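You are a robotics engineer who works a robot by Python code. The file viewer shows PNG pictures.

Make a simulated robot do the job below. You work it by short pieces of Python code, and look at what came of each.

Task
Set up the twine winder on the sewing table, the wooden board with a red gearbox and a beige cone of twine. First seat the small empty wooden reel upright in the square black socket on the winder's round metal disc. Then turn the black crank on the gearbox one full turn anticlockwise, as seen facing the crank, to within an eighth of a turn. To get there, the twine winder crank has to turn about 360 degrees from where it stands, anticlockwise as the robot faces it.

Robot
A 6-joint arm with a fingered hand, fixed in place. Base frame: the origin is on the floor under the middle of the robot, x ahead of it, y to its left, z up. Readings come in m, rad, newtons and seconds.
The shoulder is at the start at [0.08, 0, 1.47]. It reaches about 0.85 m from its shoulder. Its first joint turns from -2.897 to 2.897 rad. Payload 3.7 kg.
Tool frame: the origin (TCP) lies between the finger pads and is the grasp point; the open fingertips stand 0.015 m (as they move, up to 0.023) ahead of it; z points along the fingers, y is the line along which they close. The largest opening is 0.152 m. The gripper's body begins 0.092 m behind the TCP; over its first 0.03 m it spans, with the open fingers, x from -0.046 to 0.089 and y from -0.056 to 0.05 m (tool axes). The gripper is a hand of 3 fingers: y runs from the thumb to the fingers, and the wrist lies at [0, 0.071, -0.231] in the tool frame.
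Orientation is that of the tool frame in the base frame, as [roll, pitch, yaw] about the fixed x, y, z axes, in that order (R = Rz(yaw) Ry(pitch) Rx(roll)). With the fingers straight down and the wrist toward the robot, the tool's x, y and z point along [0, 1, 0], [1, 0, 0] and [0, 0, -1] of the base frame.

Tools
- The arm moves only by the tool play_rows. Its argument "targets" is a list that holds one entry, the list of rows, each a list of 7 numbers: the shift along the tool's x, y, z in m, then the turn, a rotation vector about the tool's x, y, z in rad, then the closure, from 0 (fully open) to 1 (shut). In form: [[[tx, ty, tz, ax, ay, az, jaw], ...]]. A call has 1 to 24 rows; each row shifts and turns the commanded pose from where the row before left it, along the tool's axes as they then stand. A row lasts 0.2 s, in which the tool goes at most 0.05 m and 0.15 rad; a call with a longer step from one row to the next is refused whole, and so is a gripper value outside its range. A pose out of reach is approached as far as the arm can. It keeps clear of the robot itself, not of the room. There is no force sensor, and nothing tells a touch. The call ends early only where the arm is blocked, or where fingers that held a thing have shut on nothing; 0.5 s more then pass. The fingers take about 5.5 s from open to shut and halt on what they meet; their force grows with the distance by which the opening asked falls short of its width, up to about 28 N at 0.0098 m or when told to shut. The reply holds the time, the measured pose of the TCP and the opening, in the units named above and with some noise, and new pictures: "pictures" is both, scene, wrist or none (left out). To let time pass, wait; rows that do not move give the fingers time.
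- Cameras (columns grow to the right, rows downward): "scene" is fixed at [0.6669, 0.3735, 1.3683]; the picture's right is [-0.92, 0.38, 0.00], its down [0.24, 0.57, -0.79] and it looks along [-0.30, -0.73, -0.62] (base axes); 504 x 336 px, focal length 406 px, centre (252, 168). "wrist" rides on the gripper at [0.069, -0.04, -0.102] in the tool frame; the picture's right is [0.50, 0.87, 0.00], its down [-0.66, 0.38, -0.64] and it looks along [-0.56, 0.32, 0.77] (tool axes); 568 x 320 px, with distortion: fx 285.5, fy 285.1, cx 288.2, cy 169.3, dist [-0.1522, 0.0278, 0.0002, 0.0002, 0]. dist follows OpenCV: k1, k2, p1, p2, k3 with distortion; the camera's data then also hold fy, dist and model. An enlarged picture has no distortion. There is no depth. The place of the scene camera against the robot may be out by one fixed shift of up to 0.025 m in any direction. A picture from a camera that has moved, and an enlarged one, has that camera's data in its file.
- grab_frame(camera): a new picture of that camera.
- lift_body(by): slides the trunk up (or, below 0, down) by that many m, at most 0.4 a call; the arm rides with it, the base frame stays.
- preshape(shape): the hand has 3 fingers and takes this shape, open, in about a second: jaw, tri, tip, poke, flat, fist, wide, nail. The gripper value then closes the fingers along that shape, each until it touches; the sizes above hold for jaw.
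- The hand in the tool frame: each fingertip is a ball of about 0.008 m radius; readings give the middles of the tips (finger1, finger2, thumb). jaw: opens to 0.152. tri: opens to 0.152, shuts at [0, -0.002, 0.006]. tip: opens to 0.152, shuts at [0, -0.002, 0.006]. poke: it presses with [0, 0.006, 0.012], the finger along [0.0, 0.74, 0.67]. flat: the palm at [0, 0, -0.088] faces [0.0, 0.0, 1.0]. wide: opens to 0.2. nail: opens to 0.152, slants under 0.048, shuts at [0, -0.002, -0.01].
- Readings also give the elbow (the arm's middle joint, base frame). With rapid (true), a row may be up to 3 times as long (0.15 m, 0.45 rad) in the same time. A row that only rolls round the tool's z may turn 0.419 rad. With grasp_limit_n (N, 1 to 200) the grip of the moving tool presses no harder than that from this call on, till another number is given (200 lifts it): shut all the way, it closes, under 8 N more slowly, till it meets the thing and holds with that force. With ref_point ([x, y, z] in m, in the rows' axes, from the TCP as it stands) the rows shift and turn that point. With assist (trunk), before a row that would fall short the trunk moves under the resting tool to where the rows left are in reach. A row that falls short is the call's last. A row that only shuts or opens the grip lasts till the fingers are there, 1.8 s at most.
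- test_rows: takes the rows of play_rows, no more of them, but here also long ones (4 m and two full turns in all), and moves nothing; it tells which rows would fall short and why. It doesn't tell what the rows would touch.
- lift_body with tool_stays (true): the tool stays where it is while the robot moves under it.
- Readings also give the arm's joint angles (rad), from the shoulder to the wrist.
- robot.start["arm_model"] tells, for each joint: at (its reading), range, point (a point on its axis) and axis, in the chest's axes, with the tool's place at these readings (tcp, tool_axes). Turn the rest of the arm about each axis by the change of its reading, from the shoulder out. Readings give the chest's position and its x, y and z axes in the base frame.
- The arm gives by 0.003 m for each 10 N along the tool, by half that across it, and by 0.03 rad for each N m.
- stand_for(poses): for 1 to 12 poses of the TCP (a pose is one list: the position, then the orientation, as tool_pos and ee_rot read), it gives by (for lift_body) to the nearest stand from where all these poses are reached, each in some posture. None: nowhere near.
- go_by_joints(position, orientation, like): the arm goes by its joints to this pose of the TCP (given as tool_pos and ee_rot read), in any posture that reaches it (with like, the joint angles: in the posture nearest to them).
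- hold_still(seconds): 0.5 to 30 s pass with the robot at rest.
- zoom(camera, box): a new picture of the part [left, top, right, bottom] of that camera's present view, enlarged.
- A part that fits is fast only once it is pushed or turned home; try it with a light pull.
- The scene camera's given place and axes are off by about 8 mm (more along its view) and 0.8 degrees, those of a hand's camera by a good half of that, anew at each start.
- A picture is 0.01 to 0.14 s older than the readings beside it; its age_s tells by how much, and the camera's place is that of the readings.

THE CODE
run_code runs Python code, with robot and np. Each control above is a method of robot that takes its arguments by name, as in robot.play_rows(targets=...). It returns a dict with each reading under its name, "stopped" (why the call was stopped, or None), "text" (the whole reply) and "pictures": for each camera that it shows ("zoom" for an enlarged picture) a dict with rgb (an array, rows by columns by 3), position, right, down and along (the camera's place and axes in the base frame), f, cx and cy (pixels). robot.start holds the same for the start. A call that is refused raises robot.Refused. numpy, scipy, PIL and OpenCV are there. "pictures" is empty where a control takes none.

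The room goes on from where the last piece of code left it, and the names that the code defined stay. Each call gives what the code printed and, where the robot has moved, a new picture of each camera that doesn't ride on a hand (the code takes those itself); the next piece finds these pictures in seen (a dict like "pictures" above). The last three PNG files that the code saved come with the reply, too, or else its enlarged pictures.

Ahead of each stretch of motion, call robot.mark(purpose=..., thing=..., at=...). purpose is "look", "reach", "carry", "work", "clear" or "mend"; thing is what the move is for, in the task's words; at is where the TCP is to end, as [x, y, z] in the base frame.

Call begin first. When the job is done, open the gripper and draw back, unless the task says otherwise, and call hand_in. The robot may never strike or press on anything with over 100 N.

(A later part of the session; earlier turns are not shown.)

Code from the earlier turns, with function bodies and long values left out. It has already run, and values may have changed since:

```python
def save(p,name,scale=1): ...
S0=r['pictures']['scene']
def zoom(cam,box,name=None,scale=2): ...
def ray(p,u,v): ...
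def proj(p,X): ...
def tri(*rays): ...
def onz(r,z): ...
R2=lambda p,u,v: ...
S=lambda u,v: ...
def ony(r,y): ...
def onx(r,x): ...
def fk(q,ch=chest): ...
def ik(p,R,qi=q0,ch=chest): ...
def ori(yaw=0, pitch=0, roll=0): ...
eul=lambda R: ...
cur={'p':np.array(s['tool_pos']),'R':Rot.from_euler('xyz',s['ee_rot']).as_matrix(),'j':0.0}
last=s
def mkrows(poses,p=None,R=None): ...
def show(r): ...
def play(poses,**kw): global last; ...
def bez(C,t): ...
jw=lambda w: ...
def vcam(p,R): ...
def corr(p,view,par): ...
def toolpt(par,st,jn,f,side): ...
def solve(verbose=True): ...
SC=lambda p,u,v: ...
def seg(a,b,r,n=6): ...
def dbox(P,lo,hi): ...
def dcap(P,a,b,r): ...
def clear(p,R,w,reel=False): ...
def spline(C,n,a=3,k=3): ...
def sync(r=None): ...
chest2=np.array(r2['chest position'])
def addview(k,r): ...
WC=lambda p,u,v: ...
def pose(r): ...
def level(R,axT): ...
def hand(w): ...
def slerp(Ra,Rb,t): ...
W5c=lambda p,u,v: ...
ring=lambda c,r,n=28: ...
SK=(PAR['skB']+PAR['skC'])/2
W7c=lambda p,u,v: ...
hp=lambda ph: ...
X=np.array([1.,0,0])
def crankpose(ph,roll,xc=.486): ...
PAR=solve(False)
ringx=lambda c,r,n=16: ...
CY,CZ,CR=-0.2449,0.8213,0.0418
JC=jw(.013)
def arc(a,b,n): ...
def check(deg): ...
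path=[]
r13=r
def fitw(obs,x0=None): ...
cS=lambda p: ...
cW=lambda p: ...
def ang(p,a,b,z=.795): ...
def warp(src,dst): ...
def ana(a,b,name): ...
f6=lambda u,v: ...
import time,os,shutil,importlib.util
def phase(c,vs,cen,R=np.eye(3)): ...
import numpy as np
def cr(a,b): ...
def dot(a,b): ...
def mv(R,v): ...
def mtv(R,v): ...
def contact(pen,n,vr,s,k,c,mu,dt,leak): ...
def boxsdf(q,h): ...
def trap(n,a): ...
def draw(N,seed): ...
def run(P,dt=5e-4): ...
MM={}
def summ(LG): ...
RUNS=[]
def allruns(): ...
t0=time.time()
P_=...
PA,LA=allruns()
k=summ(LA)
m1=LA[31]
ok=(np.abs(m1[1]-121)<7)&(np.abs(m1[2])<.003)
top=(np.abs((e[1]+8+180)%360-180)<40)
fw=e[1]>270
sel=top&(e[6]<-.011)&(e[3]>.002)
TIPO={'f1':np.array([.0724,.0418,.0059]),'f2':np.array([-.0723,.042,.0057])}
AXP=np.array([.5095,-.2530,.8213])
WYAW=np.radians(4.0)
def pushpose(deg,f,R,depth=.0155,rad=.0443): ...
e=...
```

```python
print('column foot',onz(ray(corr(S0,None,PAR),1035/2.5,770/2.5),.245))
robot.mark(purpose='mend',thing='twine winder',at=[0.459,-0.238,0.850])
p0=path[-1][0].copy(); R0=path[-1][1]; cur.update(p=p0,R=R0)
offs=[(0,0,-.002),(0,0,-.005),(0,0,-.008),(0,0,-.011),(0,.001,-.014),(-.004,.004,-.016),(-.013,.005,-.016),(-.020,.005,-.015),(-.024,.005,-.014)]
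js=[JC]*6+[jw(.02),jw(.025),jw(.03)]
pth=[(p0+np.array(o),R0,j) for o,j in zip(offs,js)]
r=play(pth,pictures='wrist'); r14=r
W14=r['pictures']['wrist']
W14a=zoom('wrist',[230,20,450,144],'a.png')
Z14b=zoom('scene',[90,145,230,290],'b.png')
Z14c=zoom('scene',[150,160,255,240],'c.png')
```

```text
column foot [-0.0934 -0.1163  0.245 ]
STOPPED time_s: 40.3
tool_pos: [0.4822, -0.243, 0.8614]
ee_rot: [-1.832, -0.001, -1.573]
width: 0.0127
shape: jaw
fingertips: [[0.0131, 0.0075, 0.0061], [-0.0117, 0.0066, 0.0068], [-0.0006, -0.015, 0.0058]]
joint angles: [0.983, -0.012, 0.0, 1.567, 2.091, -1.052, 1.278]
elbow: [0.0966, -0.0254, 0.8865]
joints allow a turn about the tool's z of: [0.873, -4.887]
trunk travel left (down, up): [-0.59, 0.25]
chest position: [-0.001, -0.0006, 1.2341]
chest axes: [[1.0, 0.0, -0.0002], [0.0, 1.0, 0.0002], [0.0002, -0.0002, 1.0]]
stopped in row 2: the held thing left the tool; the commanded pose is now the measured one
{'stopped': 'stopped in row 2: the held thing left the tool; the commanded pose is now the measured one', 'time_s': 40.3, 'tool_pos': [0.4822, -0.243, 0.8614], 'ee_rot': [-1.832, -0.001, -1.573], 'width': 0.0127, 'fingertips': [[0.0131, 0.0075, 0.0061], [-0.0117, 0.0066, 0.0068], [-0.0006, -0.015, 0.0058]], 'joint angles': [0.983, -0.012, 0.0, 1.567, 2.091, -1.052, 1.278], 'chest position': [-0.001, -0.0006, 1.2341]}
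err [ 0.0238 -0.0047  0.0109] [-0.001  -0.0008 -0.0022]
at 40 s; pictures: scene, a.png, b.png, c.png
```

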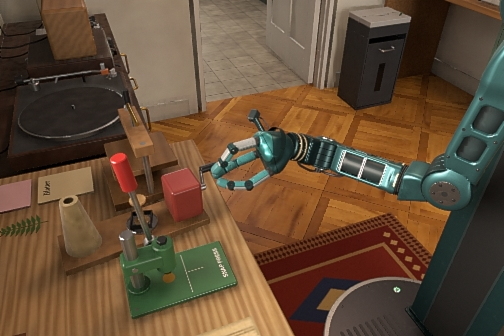

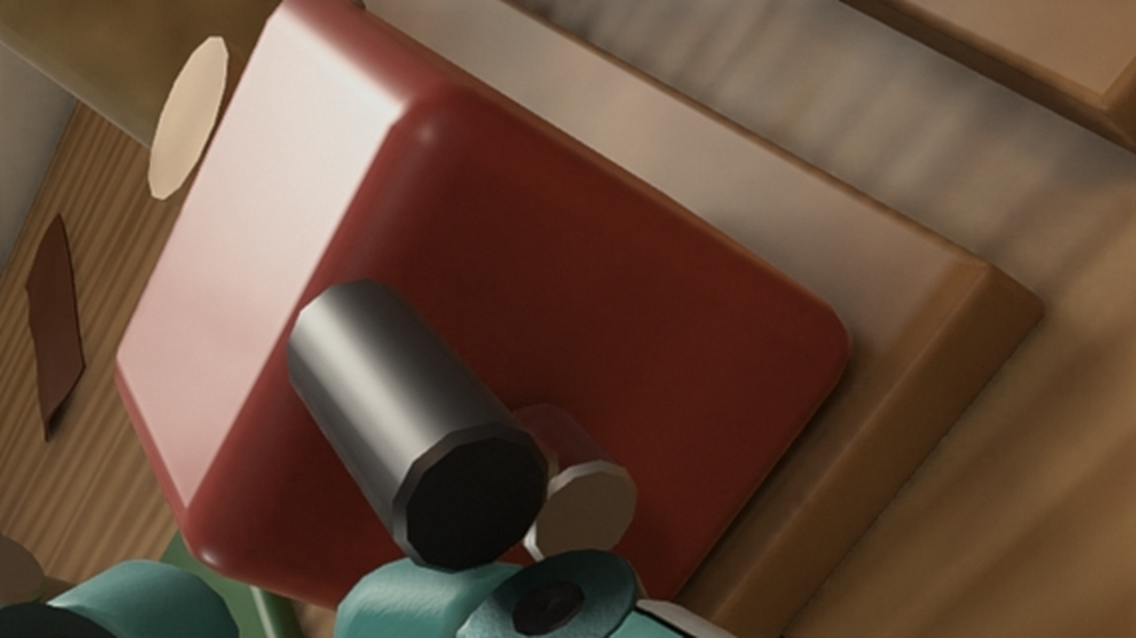

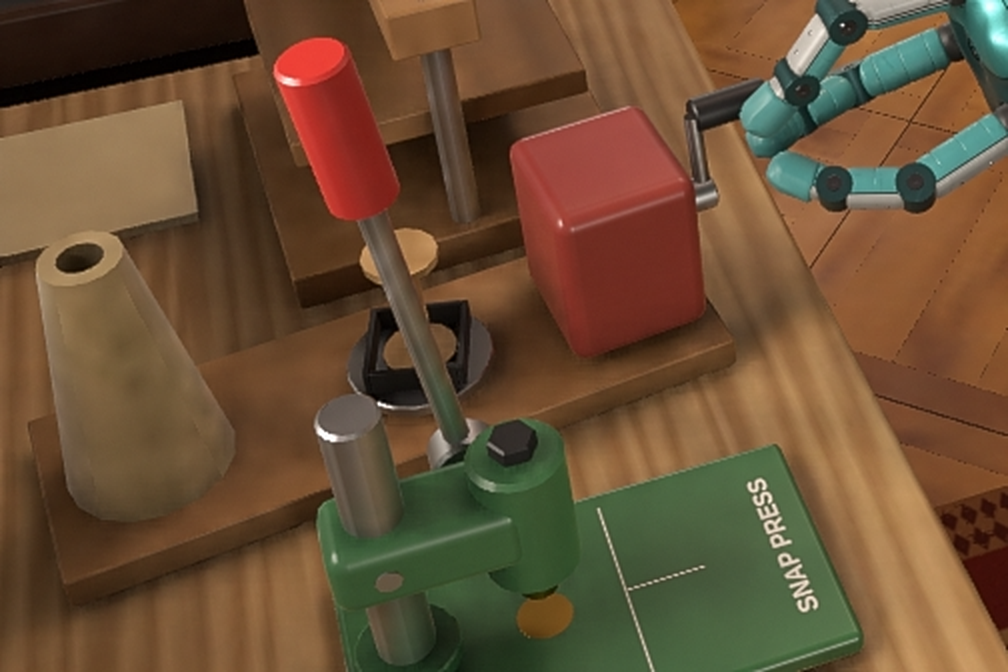

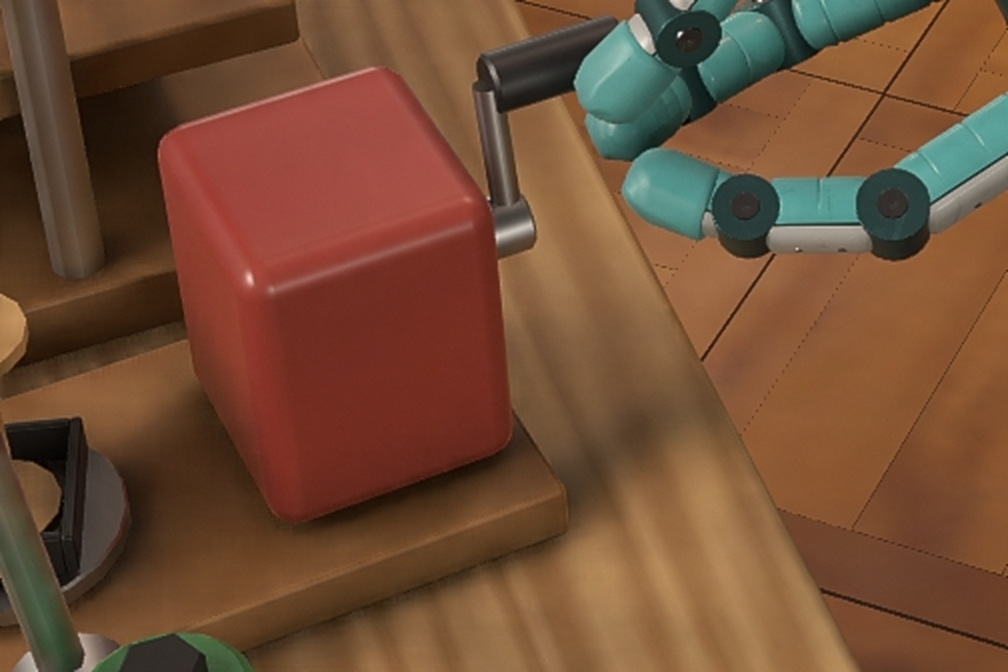

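```python
cur['j']=JC
Z14d=zoom('scene',[155,155,245,215],'b.png')
Z14e=zoom('scene',[118,202,172,238]); draw(Z14e,cS(Z14e),[],'c.png',.55)
xw,Tw=fitw([('nfb',cS(Z14c),568,531),('nft',cS(Z14c),566,492),('nbb',cS(Z14b),71,606),('nbt',cS(Z14b),63,579),('fbt',cS(Z14b),28,424),
('ffb',cW(W14a),1044,308),('cone',cS(Z14b),79,257),('send',cS(Z14c),533,222),('send',cW(W14a),587,517),('hroot',cS(Z14c),491,83),('hend',cW(W14a),475,506)])
print('send',tri(SC(Z14c,533,222),WC(W14a,587,517)))
t,Rr=pose(r14); print('tips',[t+Rr@np.array(f) for f in r14['fingertips']])
save(W14,'w.png',2)
```

```text
shift [ 0.0049 -0.0038 -0.0003] rot deg [ 0.0041 -0.4392  7.0307] crank -9.03298603066307
[-1.1  0.5 -0.6  0.3  2.  -2.9  2.7 -2.2  2.3  1.  -2.6 -0.5  7.2 -1.3 -5.4  1.6  6.6  2.8  2.7  2.6 -2.2 -3.3]
nfb [ 0.5209 -0.2167  0.7605]
ffb [ 0.5311 -0.314   0.7615]
nbb [ 0.8076 -0.1846  0.7627]
send [ 0.5119 -0.2675  0.8198]
fbb [ 0.8176 -0.2783  0.7627] handle end [ 0.4813 -0.2779  0.8608]
send (array([ 0.5112, -0.2672,  0.8208]), [0.0008, 0.0008])
tips [array([ 0.4861, -0.2561,  0.8526]), array([ 0.4871, -0.2313,  0.8533]), array([ 0.4917, -0.2424,  0.8744])]
at 40 s; pictures: b.png, c.png, w.png
```

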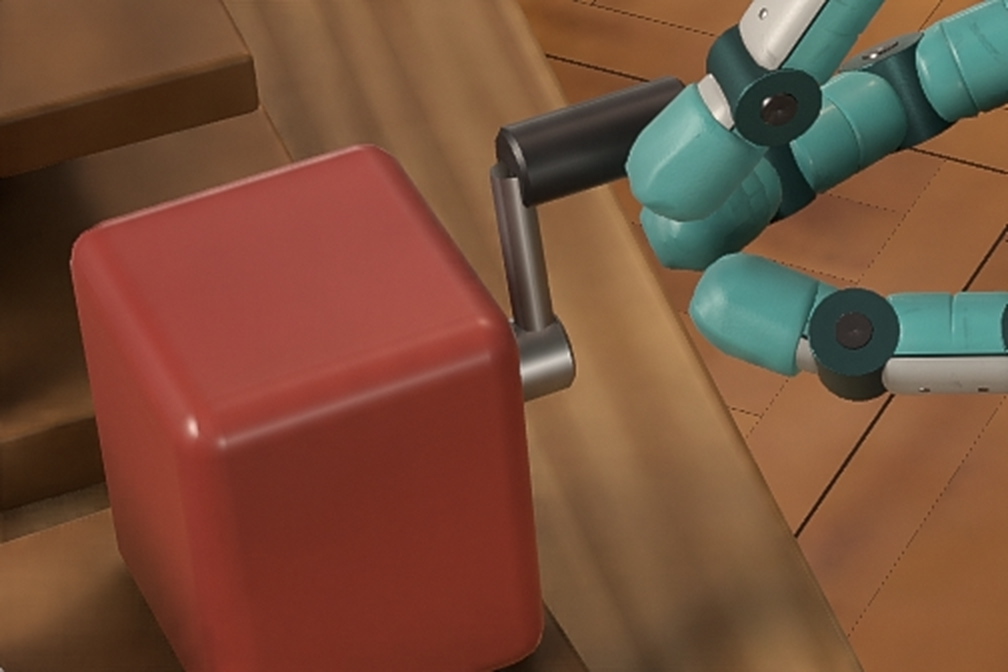

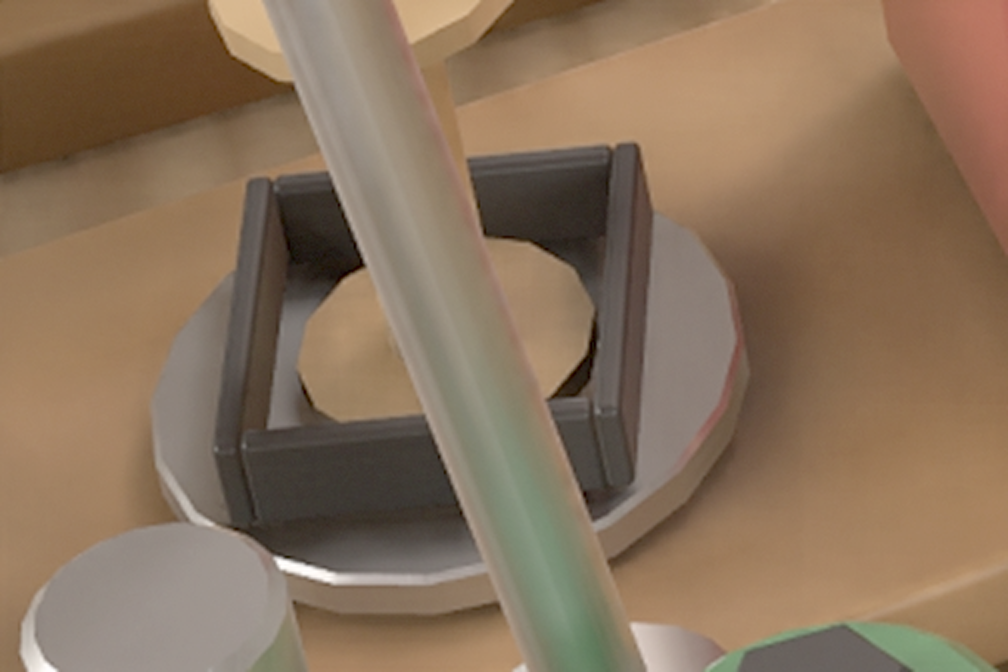

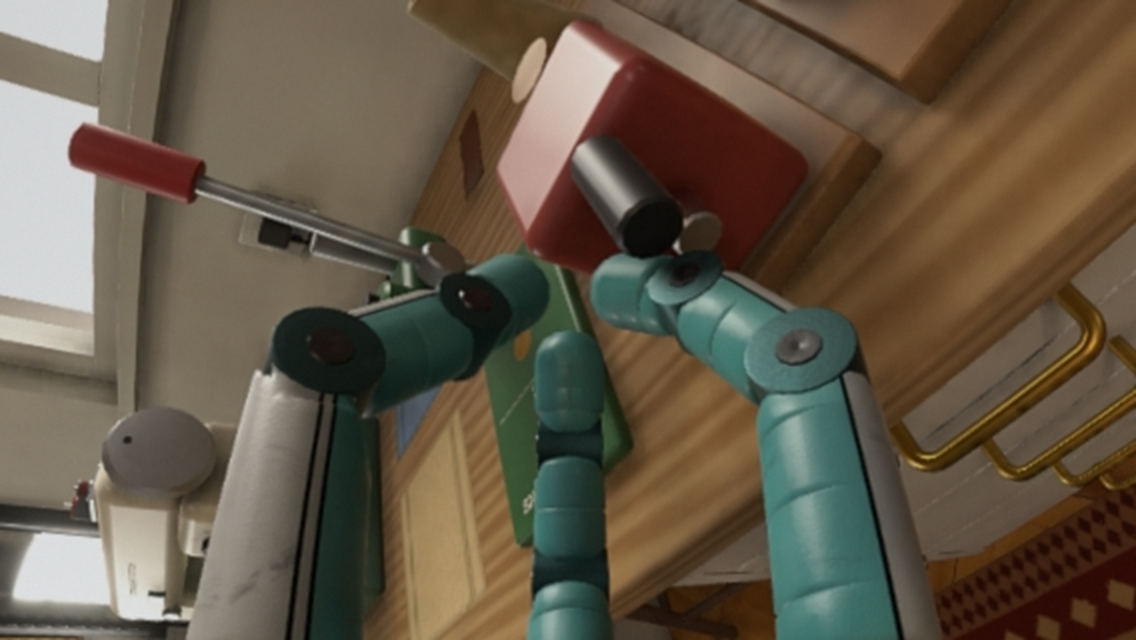

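```python
AXP=np.array([.5115,-.2673,.8213]); WYAW=np.radians(6.4)
RU=ori(6,81,185); TIPO['f1']=np.array([.0675,.039,.006]); JO=jw(.14)
pre=pushpose(-48,'f1',RU,depth=.040); p0=cur['p'].copy(); R0=cur['R'].copy()
n=23; pth=[]
for i,t in enumerate(trap(n,2)):
    p=bez([p0,p0+[-.04,.008,-.002],pre+[-.012,0,-.012],pre],t**.75)
    w=.013+(.14-.013)*(i+1)/n; R=slerp(R0,RU,t); pth.append((p,R,jw(w)))
hA,hB=Tw(hp(xw[6])+.475*X),Tw(hp(xw[6])+.51*X)
def dh(P):
    a=(hB-hA)/np.linalg.norm(hB-hA); s_=(P-hA)@a; rr=np.linalg.norm(P-hA-s_*a); return np.hypot(max(0,-s_),max(0,rr-.008))
print([round(min(dh(p+R@h[1])-h[2] for h in hand(.152*(1-j))),3) for p,R,j in pth])
t=robot.test_rows(targets=[mkrows([pth[-1]]+[(pushpose(d,'f1',RU,depth=.018),RU,JO) for d in range(-40,350,20)])]); print(t['text'],pre)
if 'every row' in t['text']:
    robot.mark(purpose='mend',thing='black crank on the gearbox',at=[round(float(v),3) for v in pre])
    r=play(pth,pictures='wrist'); r15=r
    W15=r['pictures']['wrist']; save(W15,'w.png',2)
    Z15=zoom('scene',[120,120,330,260],'c.png')
```

```text
[np.float64(0.004), np.float64(0.006), np.float64(0.008), np.float64(0.009), np.float64(0.01), np.float64(0.011), np.float64(0.011), np.float64(0.011), np.float64(0.011), np.float64(0.011), np.float64(0.011), np.float64(0.01), np.float64(0.01), np.float64(0.009), np.float64(0.008), np.float64(0.007), np.float64(0.007), np.float64(0.007), np.float64(0.007), np.float64(0.007), np.float64(0.008), np.float64(0.009), np.float64(0.011)]
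every row is in reach
fingertips at the last pose, as now bent (base frame): [[0.495, -0.232, 0.899], [0.493, -0.207, 0.902], [0.498, -0.221, 0.922]] [ 0.4698 -0.2409  0.8961]
{'stopped': None, 'time_s': 46.0, 'tool_pos': [0.4693, -0.2403, 0.8965], 'ee_rot': [-1.733, 0.084, -1.482], 'width': 0.1398, 'fingertips': [[0.0682, 0.0391, 0.0057], [-0.0686, 0.0393, 0.0062], [-0.0003, -0.0788, 0.0064]], 'joint angles': [1.044, 0.009, 0.0, 1.583, 2.154, -1.147, 1.424], 'chest position': [-0.0006, -0.0007, 1.2335]}
err [-0.0005  0.0006  0.0004] [-0.0026  0.0043 -0.0019]
at 46 s; pictures: scene, w.png, c.png
```

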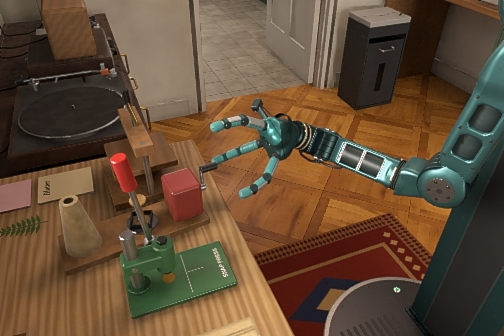

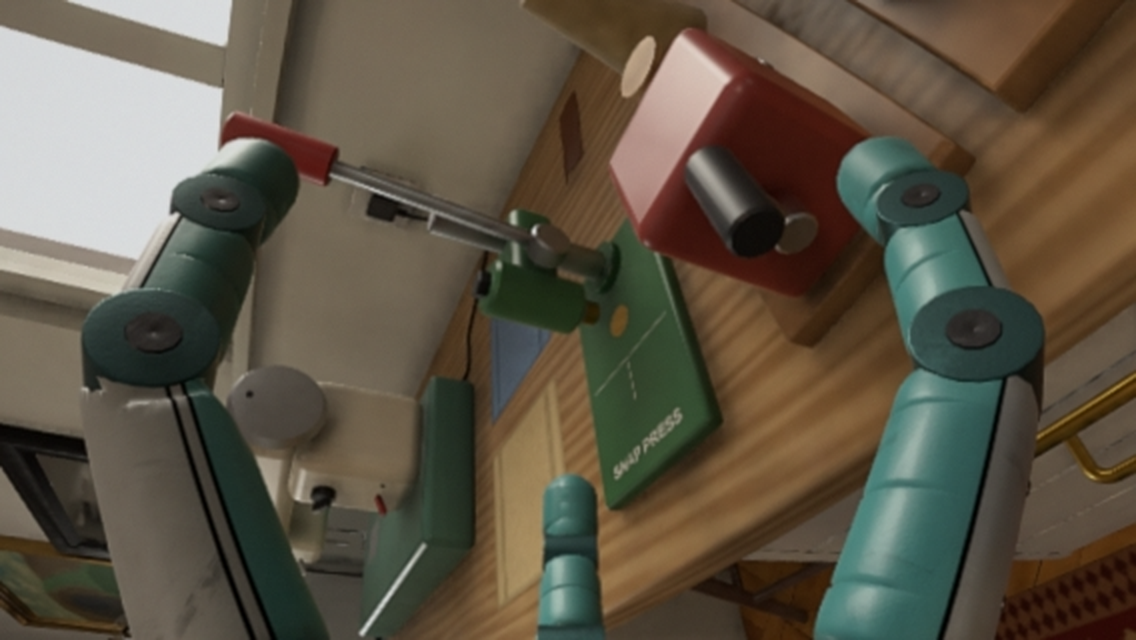

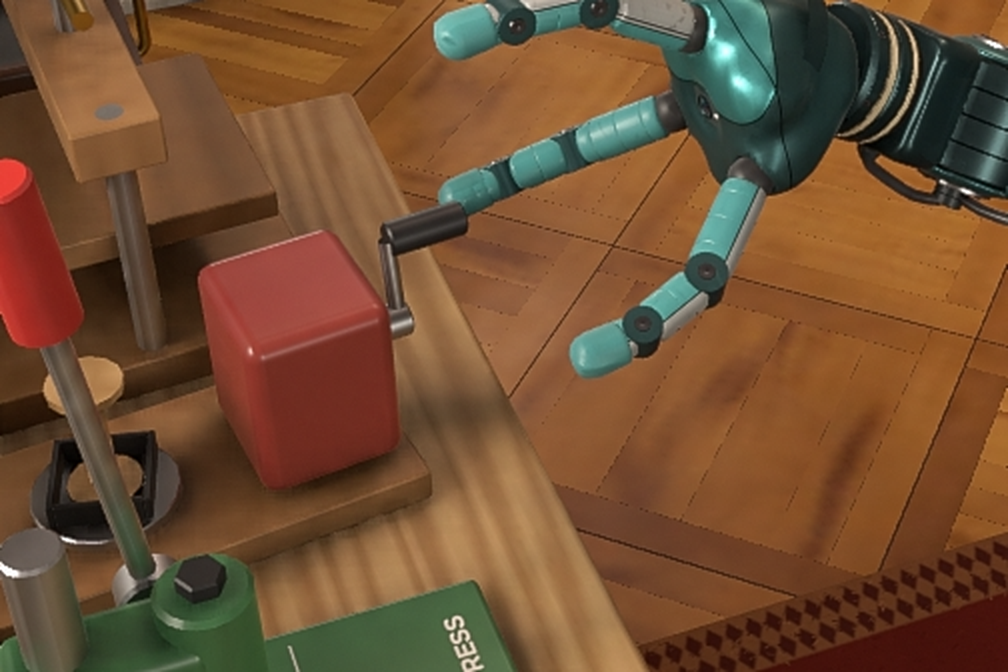

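```python
print('send',tri(SC(Z14c,533,222),WC(W15,794,233),WC(W14a,587,517)))
TIPO['f1']=np.array([.068,.0392,.006])
DEP=.018
def pcheck(deg):
    Zs=zoom('scene',[110,150,275,260]); W=last['pictures']['wrist']
    a=np.array([np.cos(WYAW),np.sin(WYAW),0]); l=np.array([-np.sin(WYAW),np.cos(WYAW),0]); Z=np.array([0,0,1.]); g=np.radians(deg)
    h=AXP+CR*(l*np.sin(g)+Z*np.cos(g))
    rg=lambda c,r:[c+r*(l*np.cos(b)+Z*np.sin(b)) for b in np.linspace(0,6.283,14,endpoint=False)]
    pts=rg(h-.0303*a,.0078)+rg(h+.0037*a,.0078)+rg(AXP+.001*a,.0075)
    draw(W,cW(W),pts,'a.png',.8); draw(Zs,cS(Zs),pts,'c.png',.8); ana(warp(Z14b,Zs),Zs['rgb'],'d.png')
    return W,Zs
robot.mark(purpose='work',thing='black crank on the gearbox',at=[round(float(v),3) for v in pushpose(340,'f1',RU,DEP)])
seq=[(-47.5,.035),(-46,.028),(-43,.021),(-37,DEP),(-30,DEP),(-22,DEP),(-13,DEP)]+[(d,DEP) for d in range(-3,98,10)]+[(102,DEP)]
r=play([(pushpose(d,'f1',RU,dep),RU,JO) for d,dep in seq],pictures='wrist'); r16=r
W16,Z16=pcheck(123)
```

```text
send (array([ 0.5118, -0.2664,  0.822 ]), [0.0013, 0.0018, 0.0015])
{'stopped': None, 'time_s': 50.3, 'tool_pos': [0.4827, -0.1616, 0.8587], 'ee_rot': [-1.73, 0.084, -1.477], 'width': 0.1401, 'fingertips': [[0.0677, 0.0391, 0.0063], [-0.0686, 0.0393, 0.0062], [-0.0003, -0.0788, 0.0064]], 'joint angles': [0.836, -0.134, 0.0, 1.587, 2.285, -1.065, 1.161], 'chest position': [-0.0007, -0.0004, 1.2335]}
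err [-0.0005  0.0006  0.0012] [-0.0023  0.0013  0.0029]
at 50 s; pictures: scene, a.png, c.png, d.png
```

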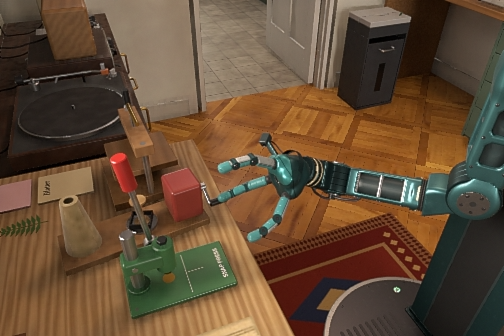

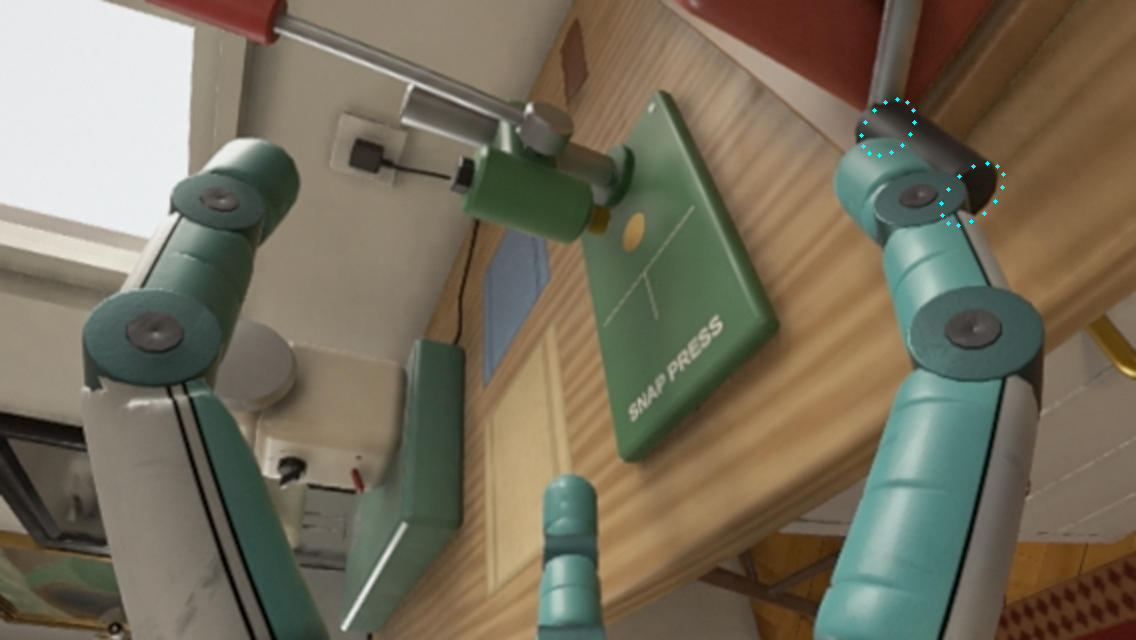

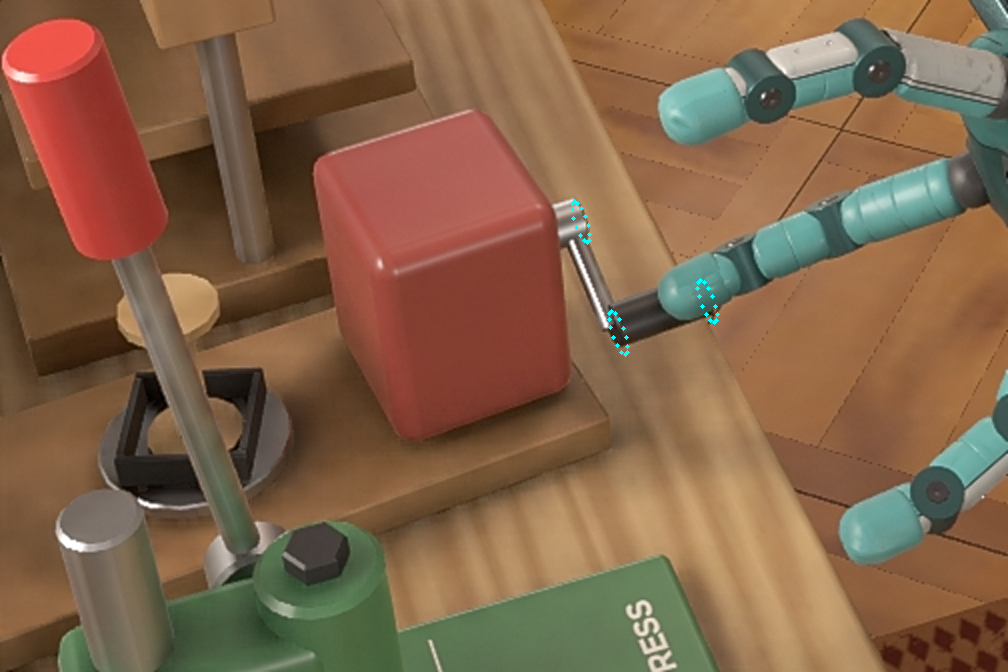

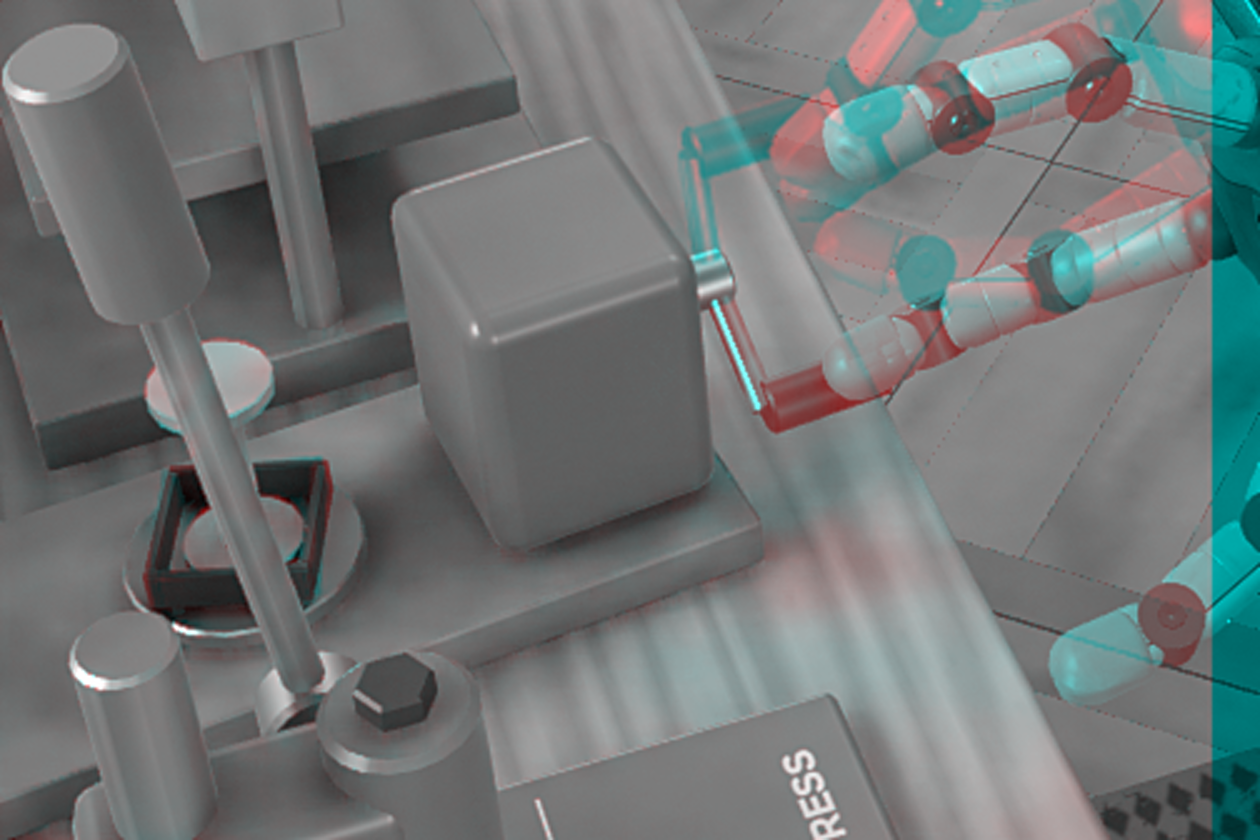

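```python
r=play([(pushpose(102+(232-102)*t,'f1',RU,DEP),RU,JO) for t in trap(14,2)],pictures='wrist'); r17=r
W17,Z17=pcheck(254)
```

```text
{'stopped': None, 'time_s': 53.4, 'tool_pos': [0.4911, -0.2398, 0.8402], 'ee_rot': [-1.731, 0.087, -1.478], 'width': 0.1402, 'fingertips': [[0.0691, 0.0402, 0.0058], [-0.0686, 0.0393, 0.0062], [-0.0003, -0.0788, 0.0064]], 'joint angles': [0.983, 0.082, 0.0, 1.276, 2.251, -1.234, 1.183], 'chest position': [-0.0004, -0.0007, 1.2335]}
err [-0.0008  0.0001  0.0008] [0.0006 0.0026 0.002 ]
at 53 s; pictures: scene, a.png, c.png, d.png
```

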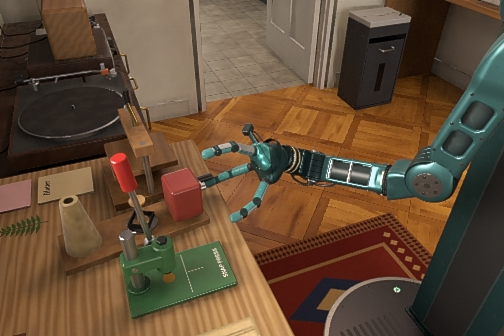

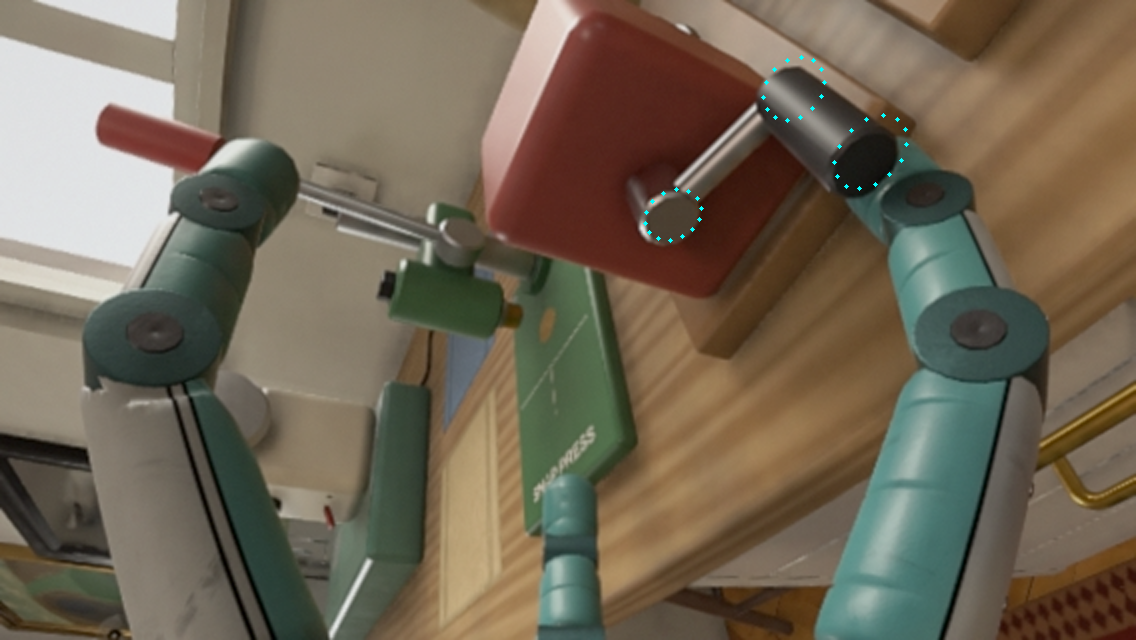

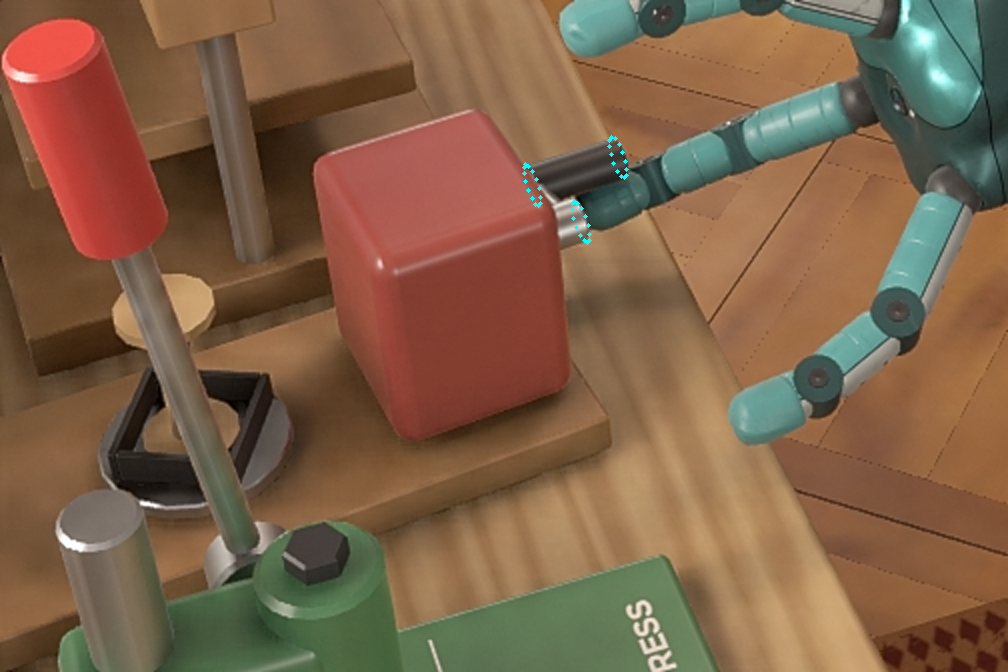

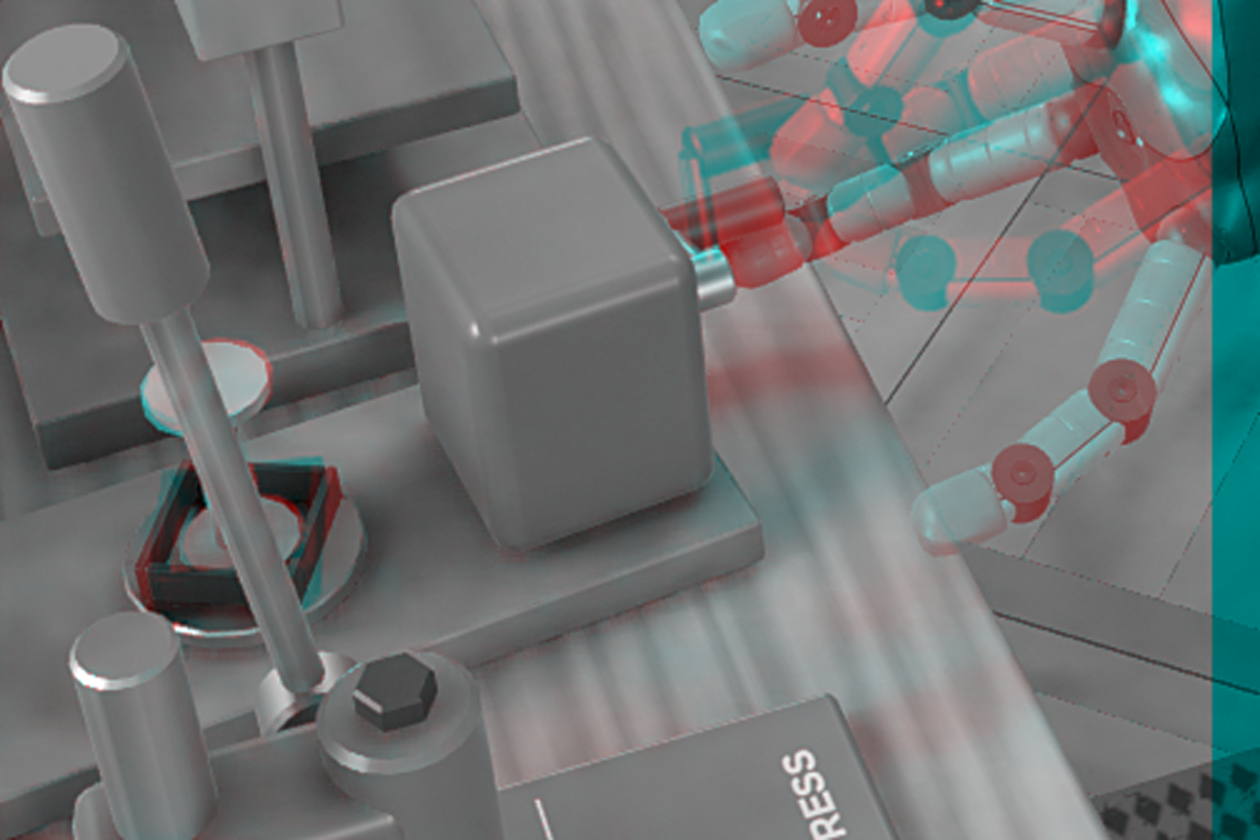

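```python
r=play([(pushpose(232+(339-232)*t,'f1',RU,DEP),RU,JO) for t in trap(12,2)],pictures='wrist'); r18=r
W18,Z18=pcheck(360)
```

```text
{'stopped': None, 'time_s': 56.3, 'tool_pos': [0.4891, -0.2216, 0.9086], 'ee_rot': [-1.731, 0.082, -1.48], 'width': 0.1401, 'fingertips': [[0.0677, 0.0394, 0.0056], [-0.0686, 0.0393, 0.0062], [-0.0003, -0.0788, 0.0064]], 'joint angles': [0.951, -0.012, 0.0, 1.651, 2.154, -1.042, 1.412], 'chest position': [-0.0007, -0.0008, 1.2336]}
err [-0.0007 -0.0006  0.0006] [-0.0044  0.0021 -0.    ]
at 56 s; pictures: scene, a.png, c.png, d.png
```

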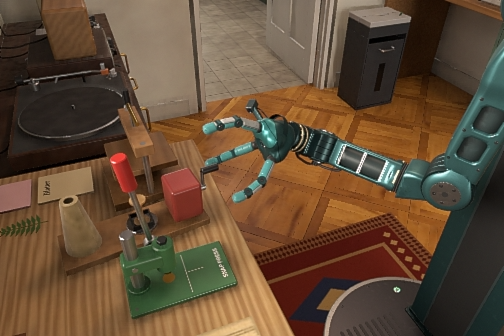

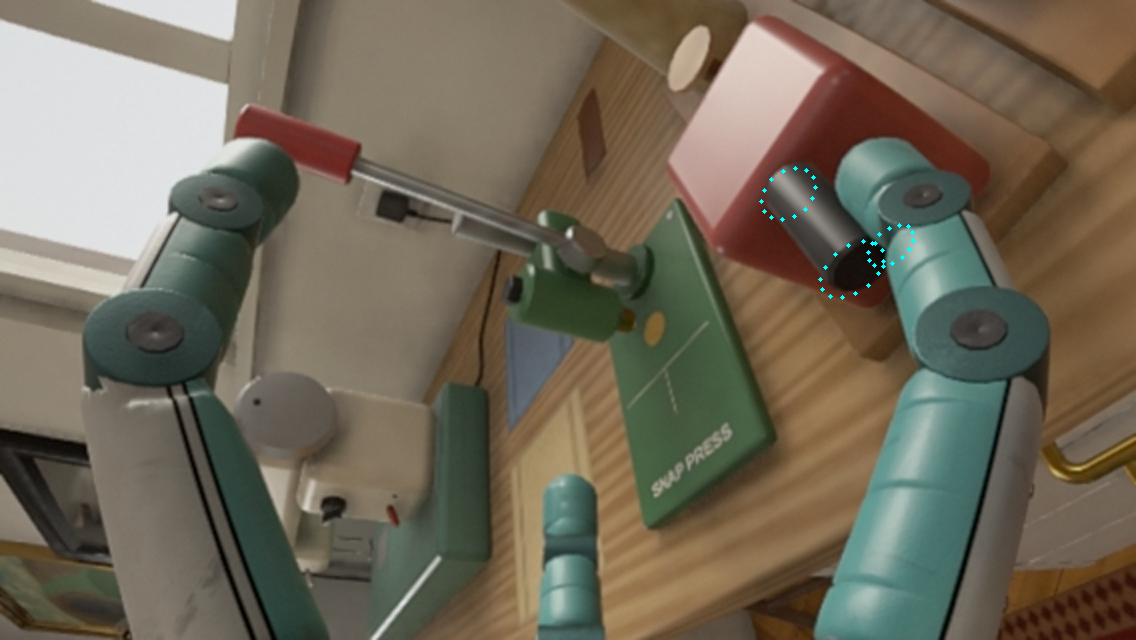

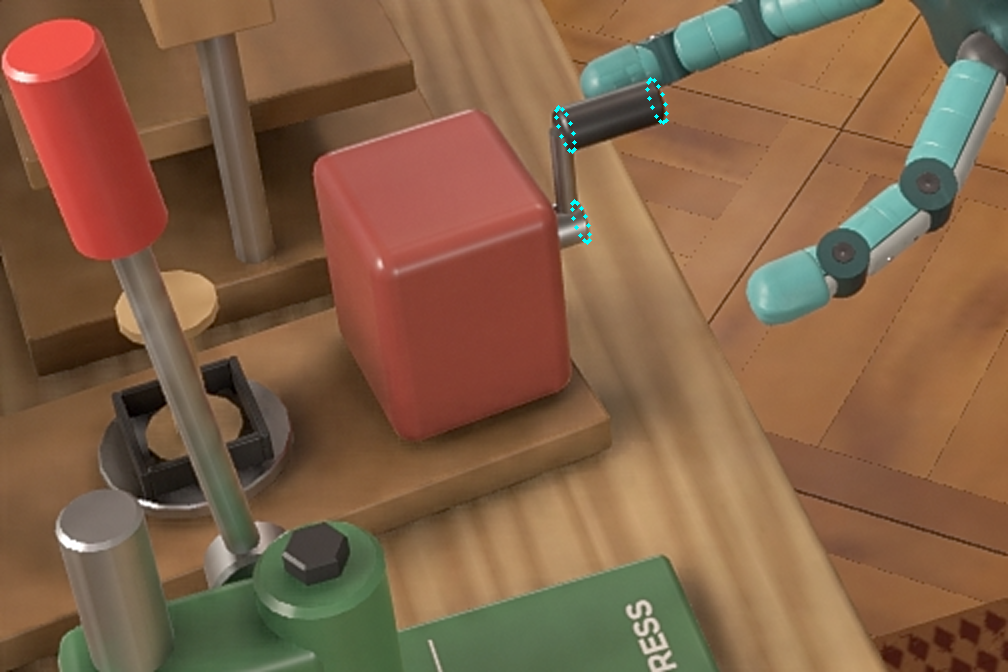

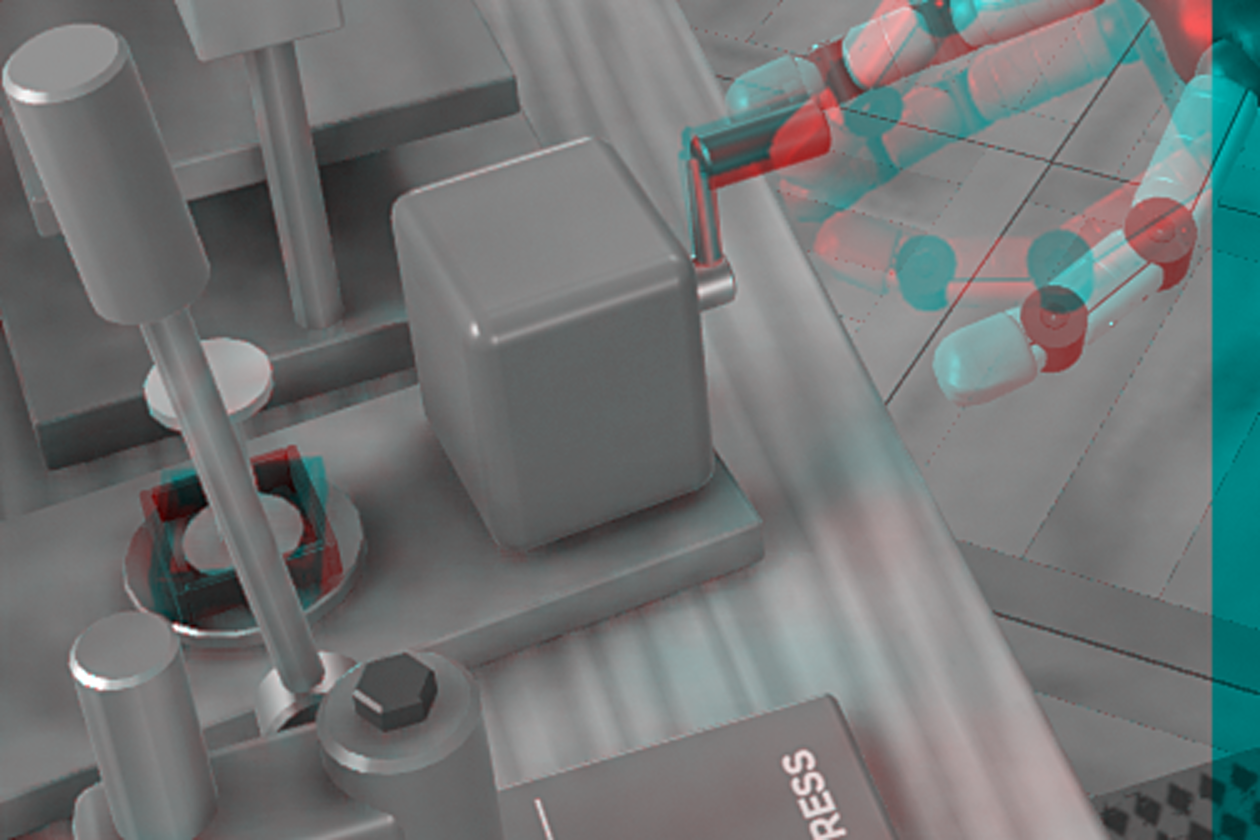

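```python
p0=cur['p'].copy(); pe=p0+[-.085,-.035,.03]
pth=[(bez([p0,p0+[-.004,-.018,0],p0+[-.05,-.028,.01],pe],t),RU,jw(min(.152,.14+.004*max(0,i-2)))) for i,t in enumerate(trap(8,2))]
t=robot.test_rows(targets=[mkrows(pth)]); print(t['text'])
if 'every row' in t['text']:
    robot.mark(purpose='clear',thing='black crank on the gearbox',at=[round(float(v),3) for v in pe])
    r=play(pth,pictures='both'); r19=r
    save(r['pictures']['wrist'],'w.png',2)
    Z19=zoom('scene',[105,155,240,245],'c.png')
    ana(S0['rgb'],r['pictures']['scene']['rgb'],'d.png')
```

```text
every row is in reach
fingertips at the last pose, as now bent (base frame): [[0.41, -0.32, 0.893], [0.398, -0.185, 0.905], [0.423, -0.261, 1.015]]
{'stopped': None, 'time_s': 58.3, 'tool_pos': [0.4049, -0.255, 0.9398], 'ee_rot': [-1.731, 0.083, -1.481], 'width': 0.1504, 'fingertips': [[0.0731, 0.0426, 0.0064], [-0.074, 0.0418, 0.0056], [0.0003, -0.0841, 0.0063]], 'joint angles': [1.267, -0.033, 0.0, 1.789, 2.075, -1.253, 1.698], 'chest position': [-0.0007, -0.0007, 1.2335]}
err [0.0001 0.001  0.0018] [-0.0034  0.0022 -0.001 ]
at 58 s; pictures: scene, w.png, c.png, d.png
```

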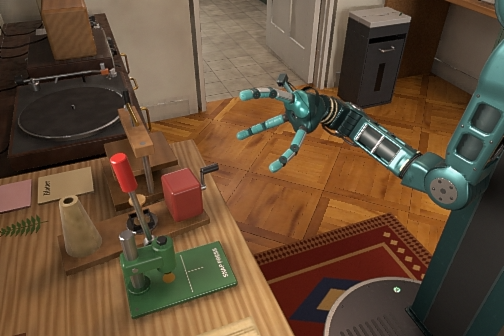

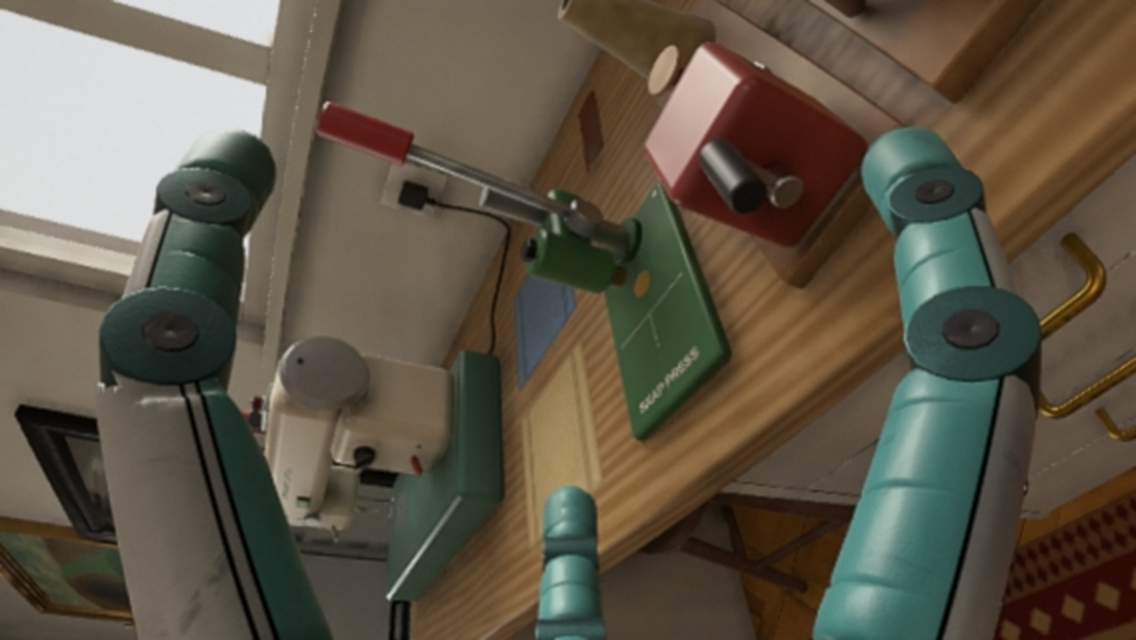

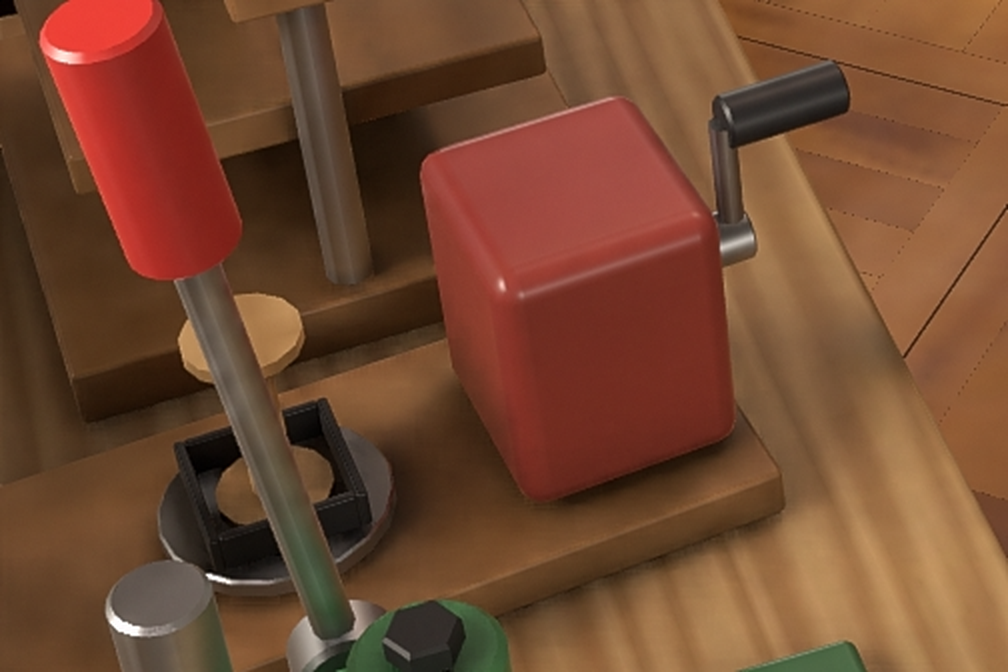

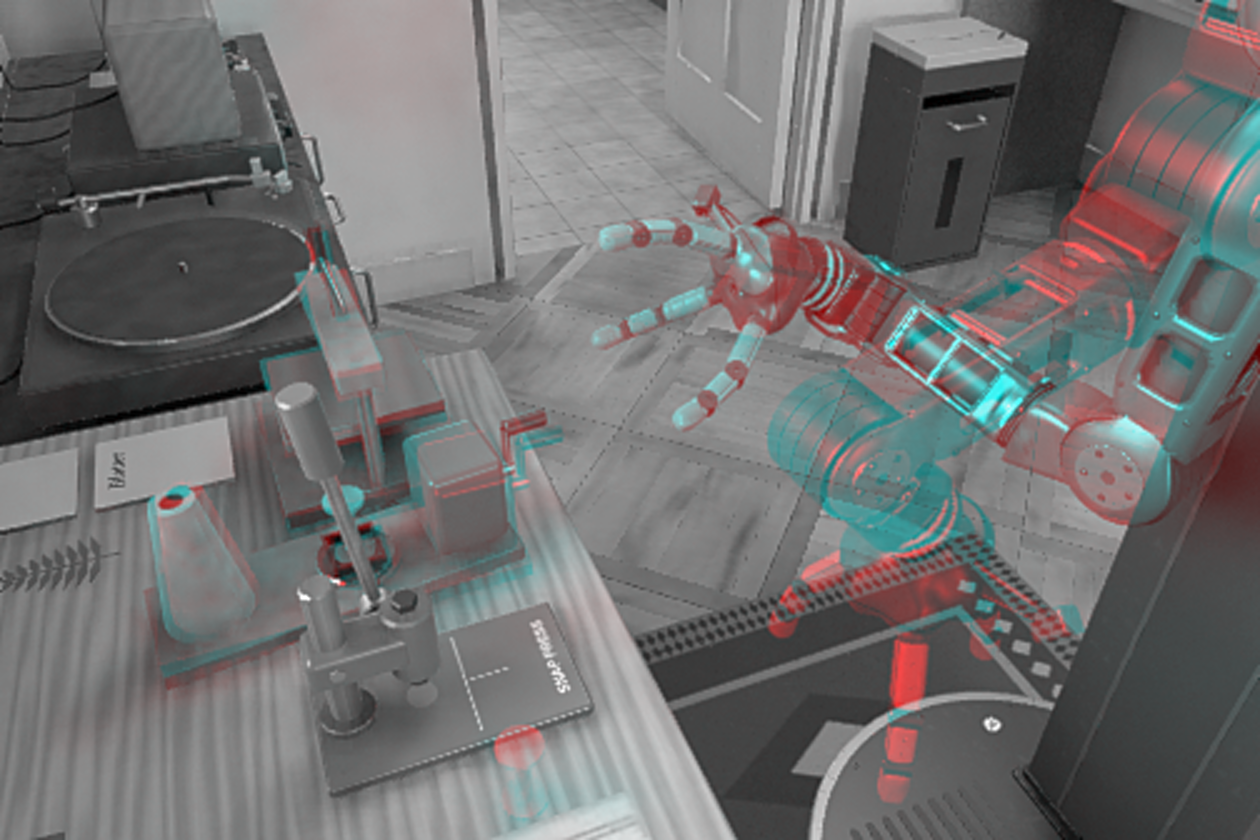

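```python
W19=r19['pictures']['wrist']
sa=ang(Z19,(207,536),(367,489)); print('socket vs board',sa-6.4,'-> crank',(sa-6.4)/2)
print('reel top',tri(SC(Z19,241,335),WC(W19,663,69)),'socket',Tw(SK))
```

```text
socket vs board -4.041309982885233 -> crank -2.0206549914426164
reel top (array([ 0.655 , -0.2519,  0.8437]), [0.0011, 0.0011]) socket [ 0.6547 -0.2496  0.7944]
at 58 s; pictures: none, as the robot has not moved
```

Request:
hand_in()

```text
Handed in.
```

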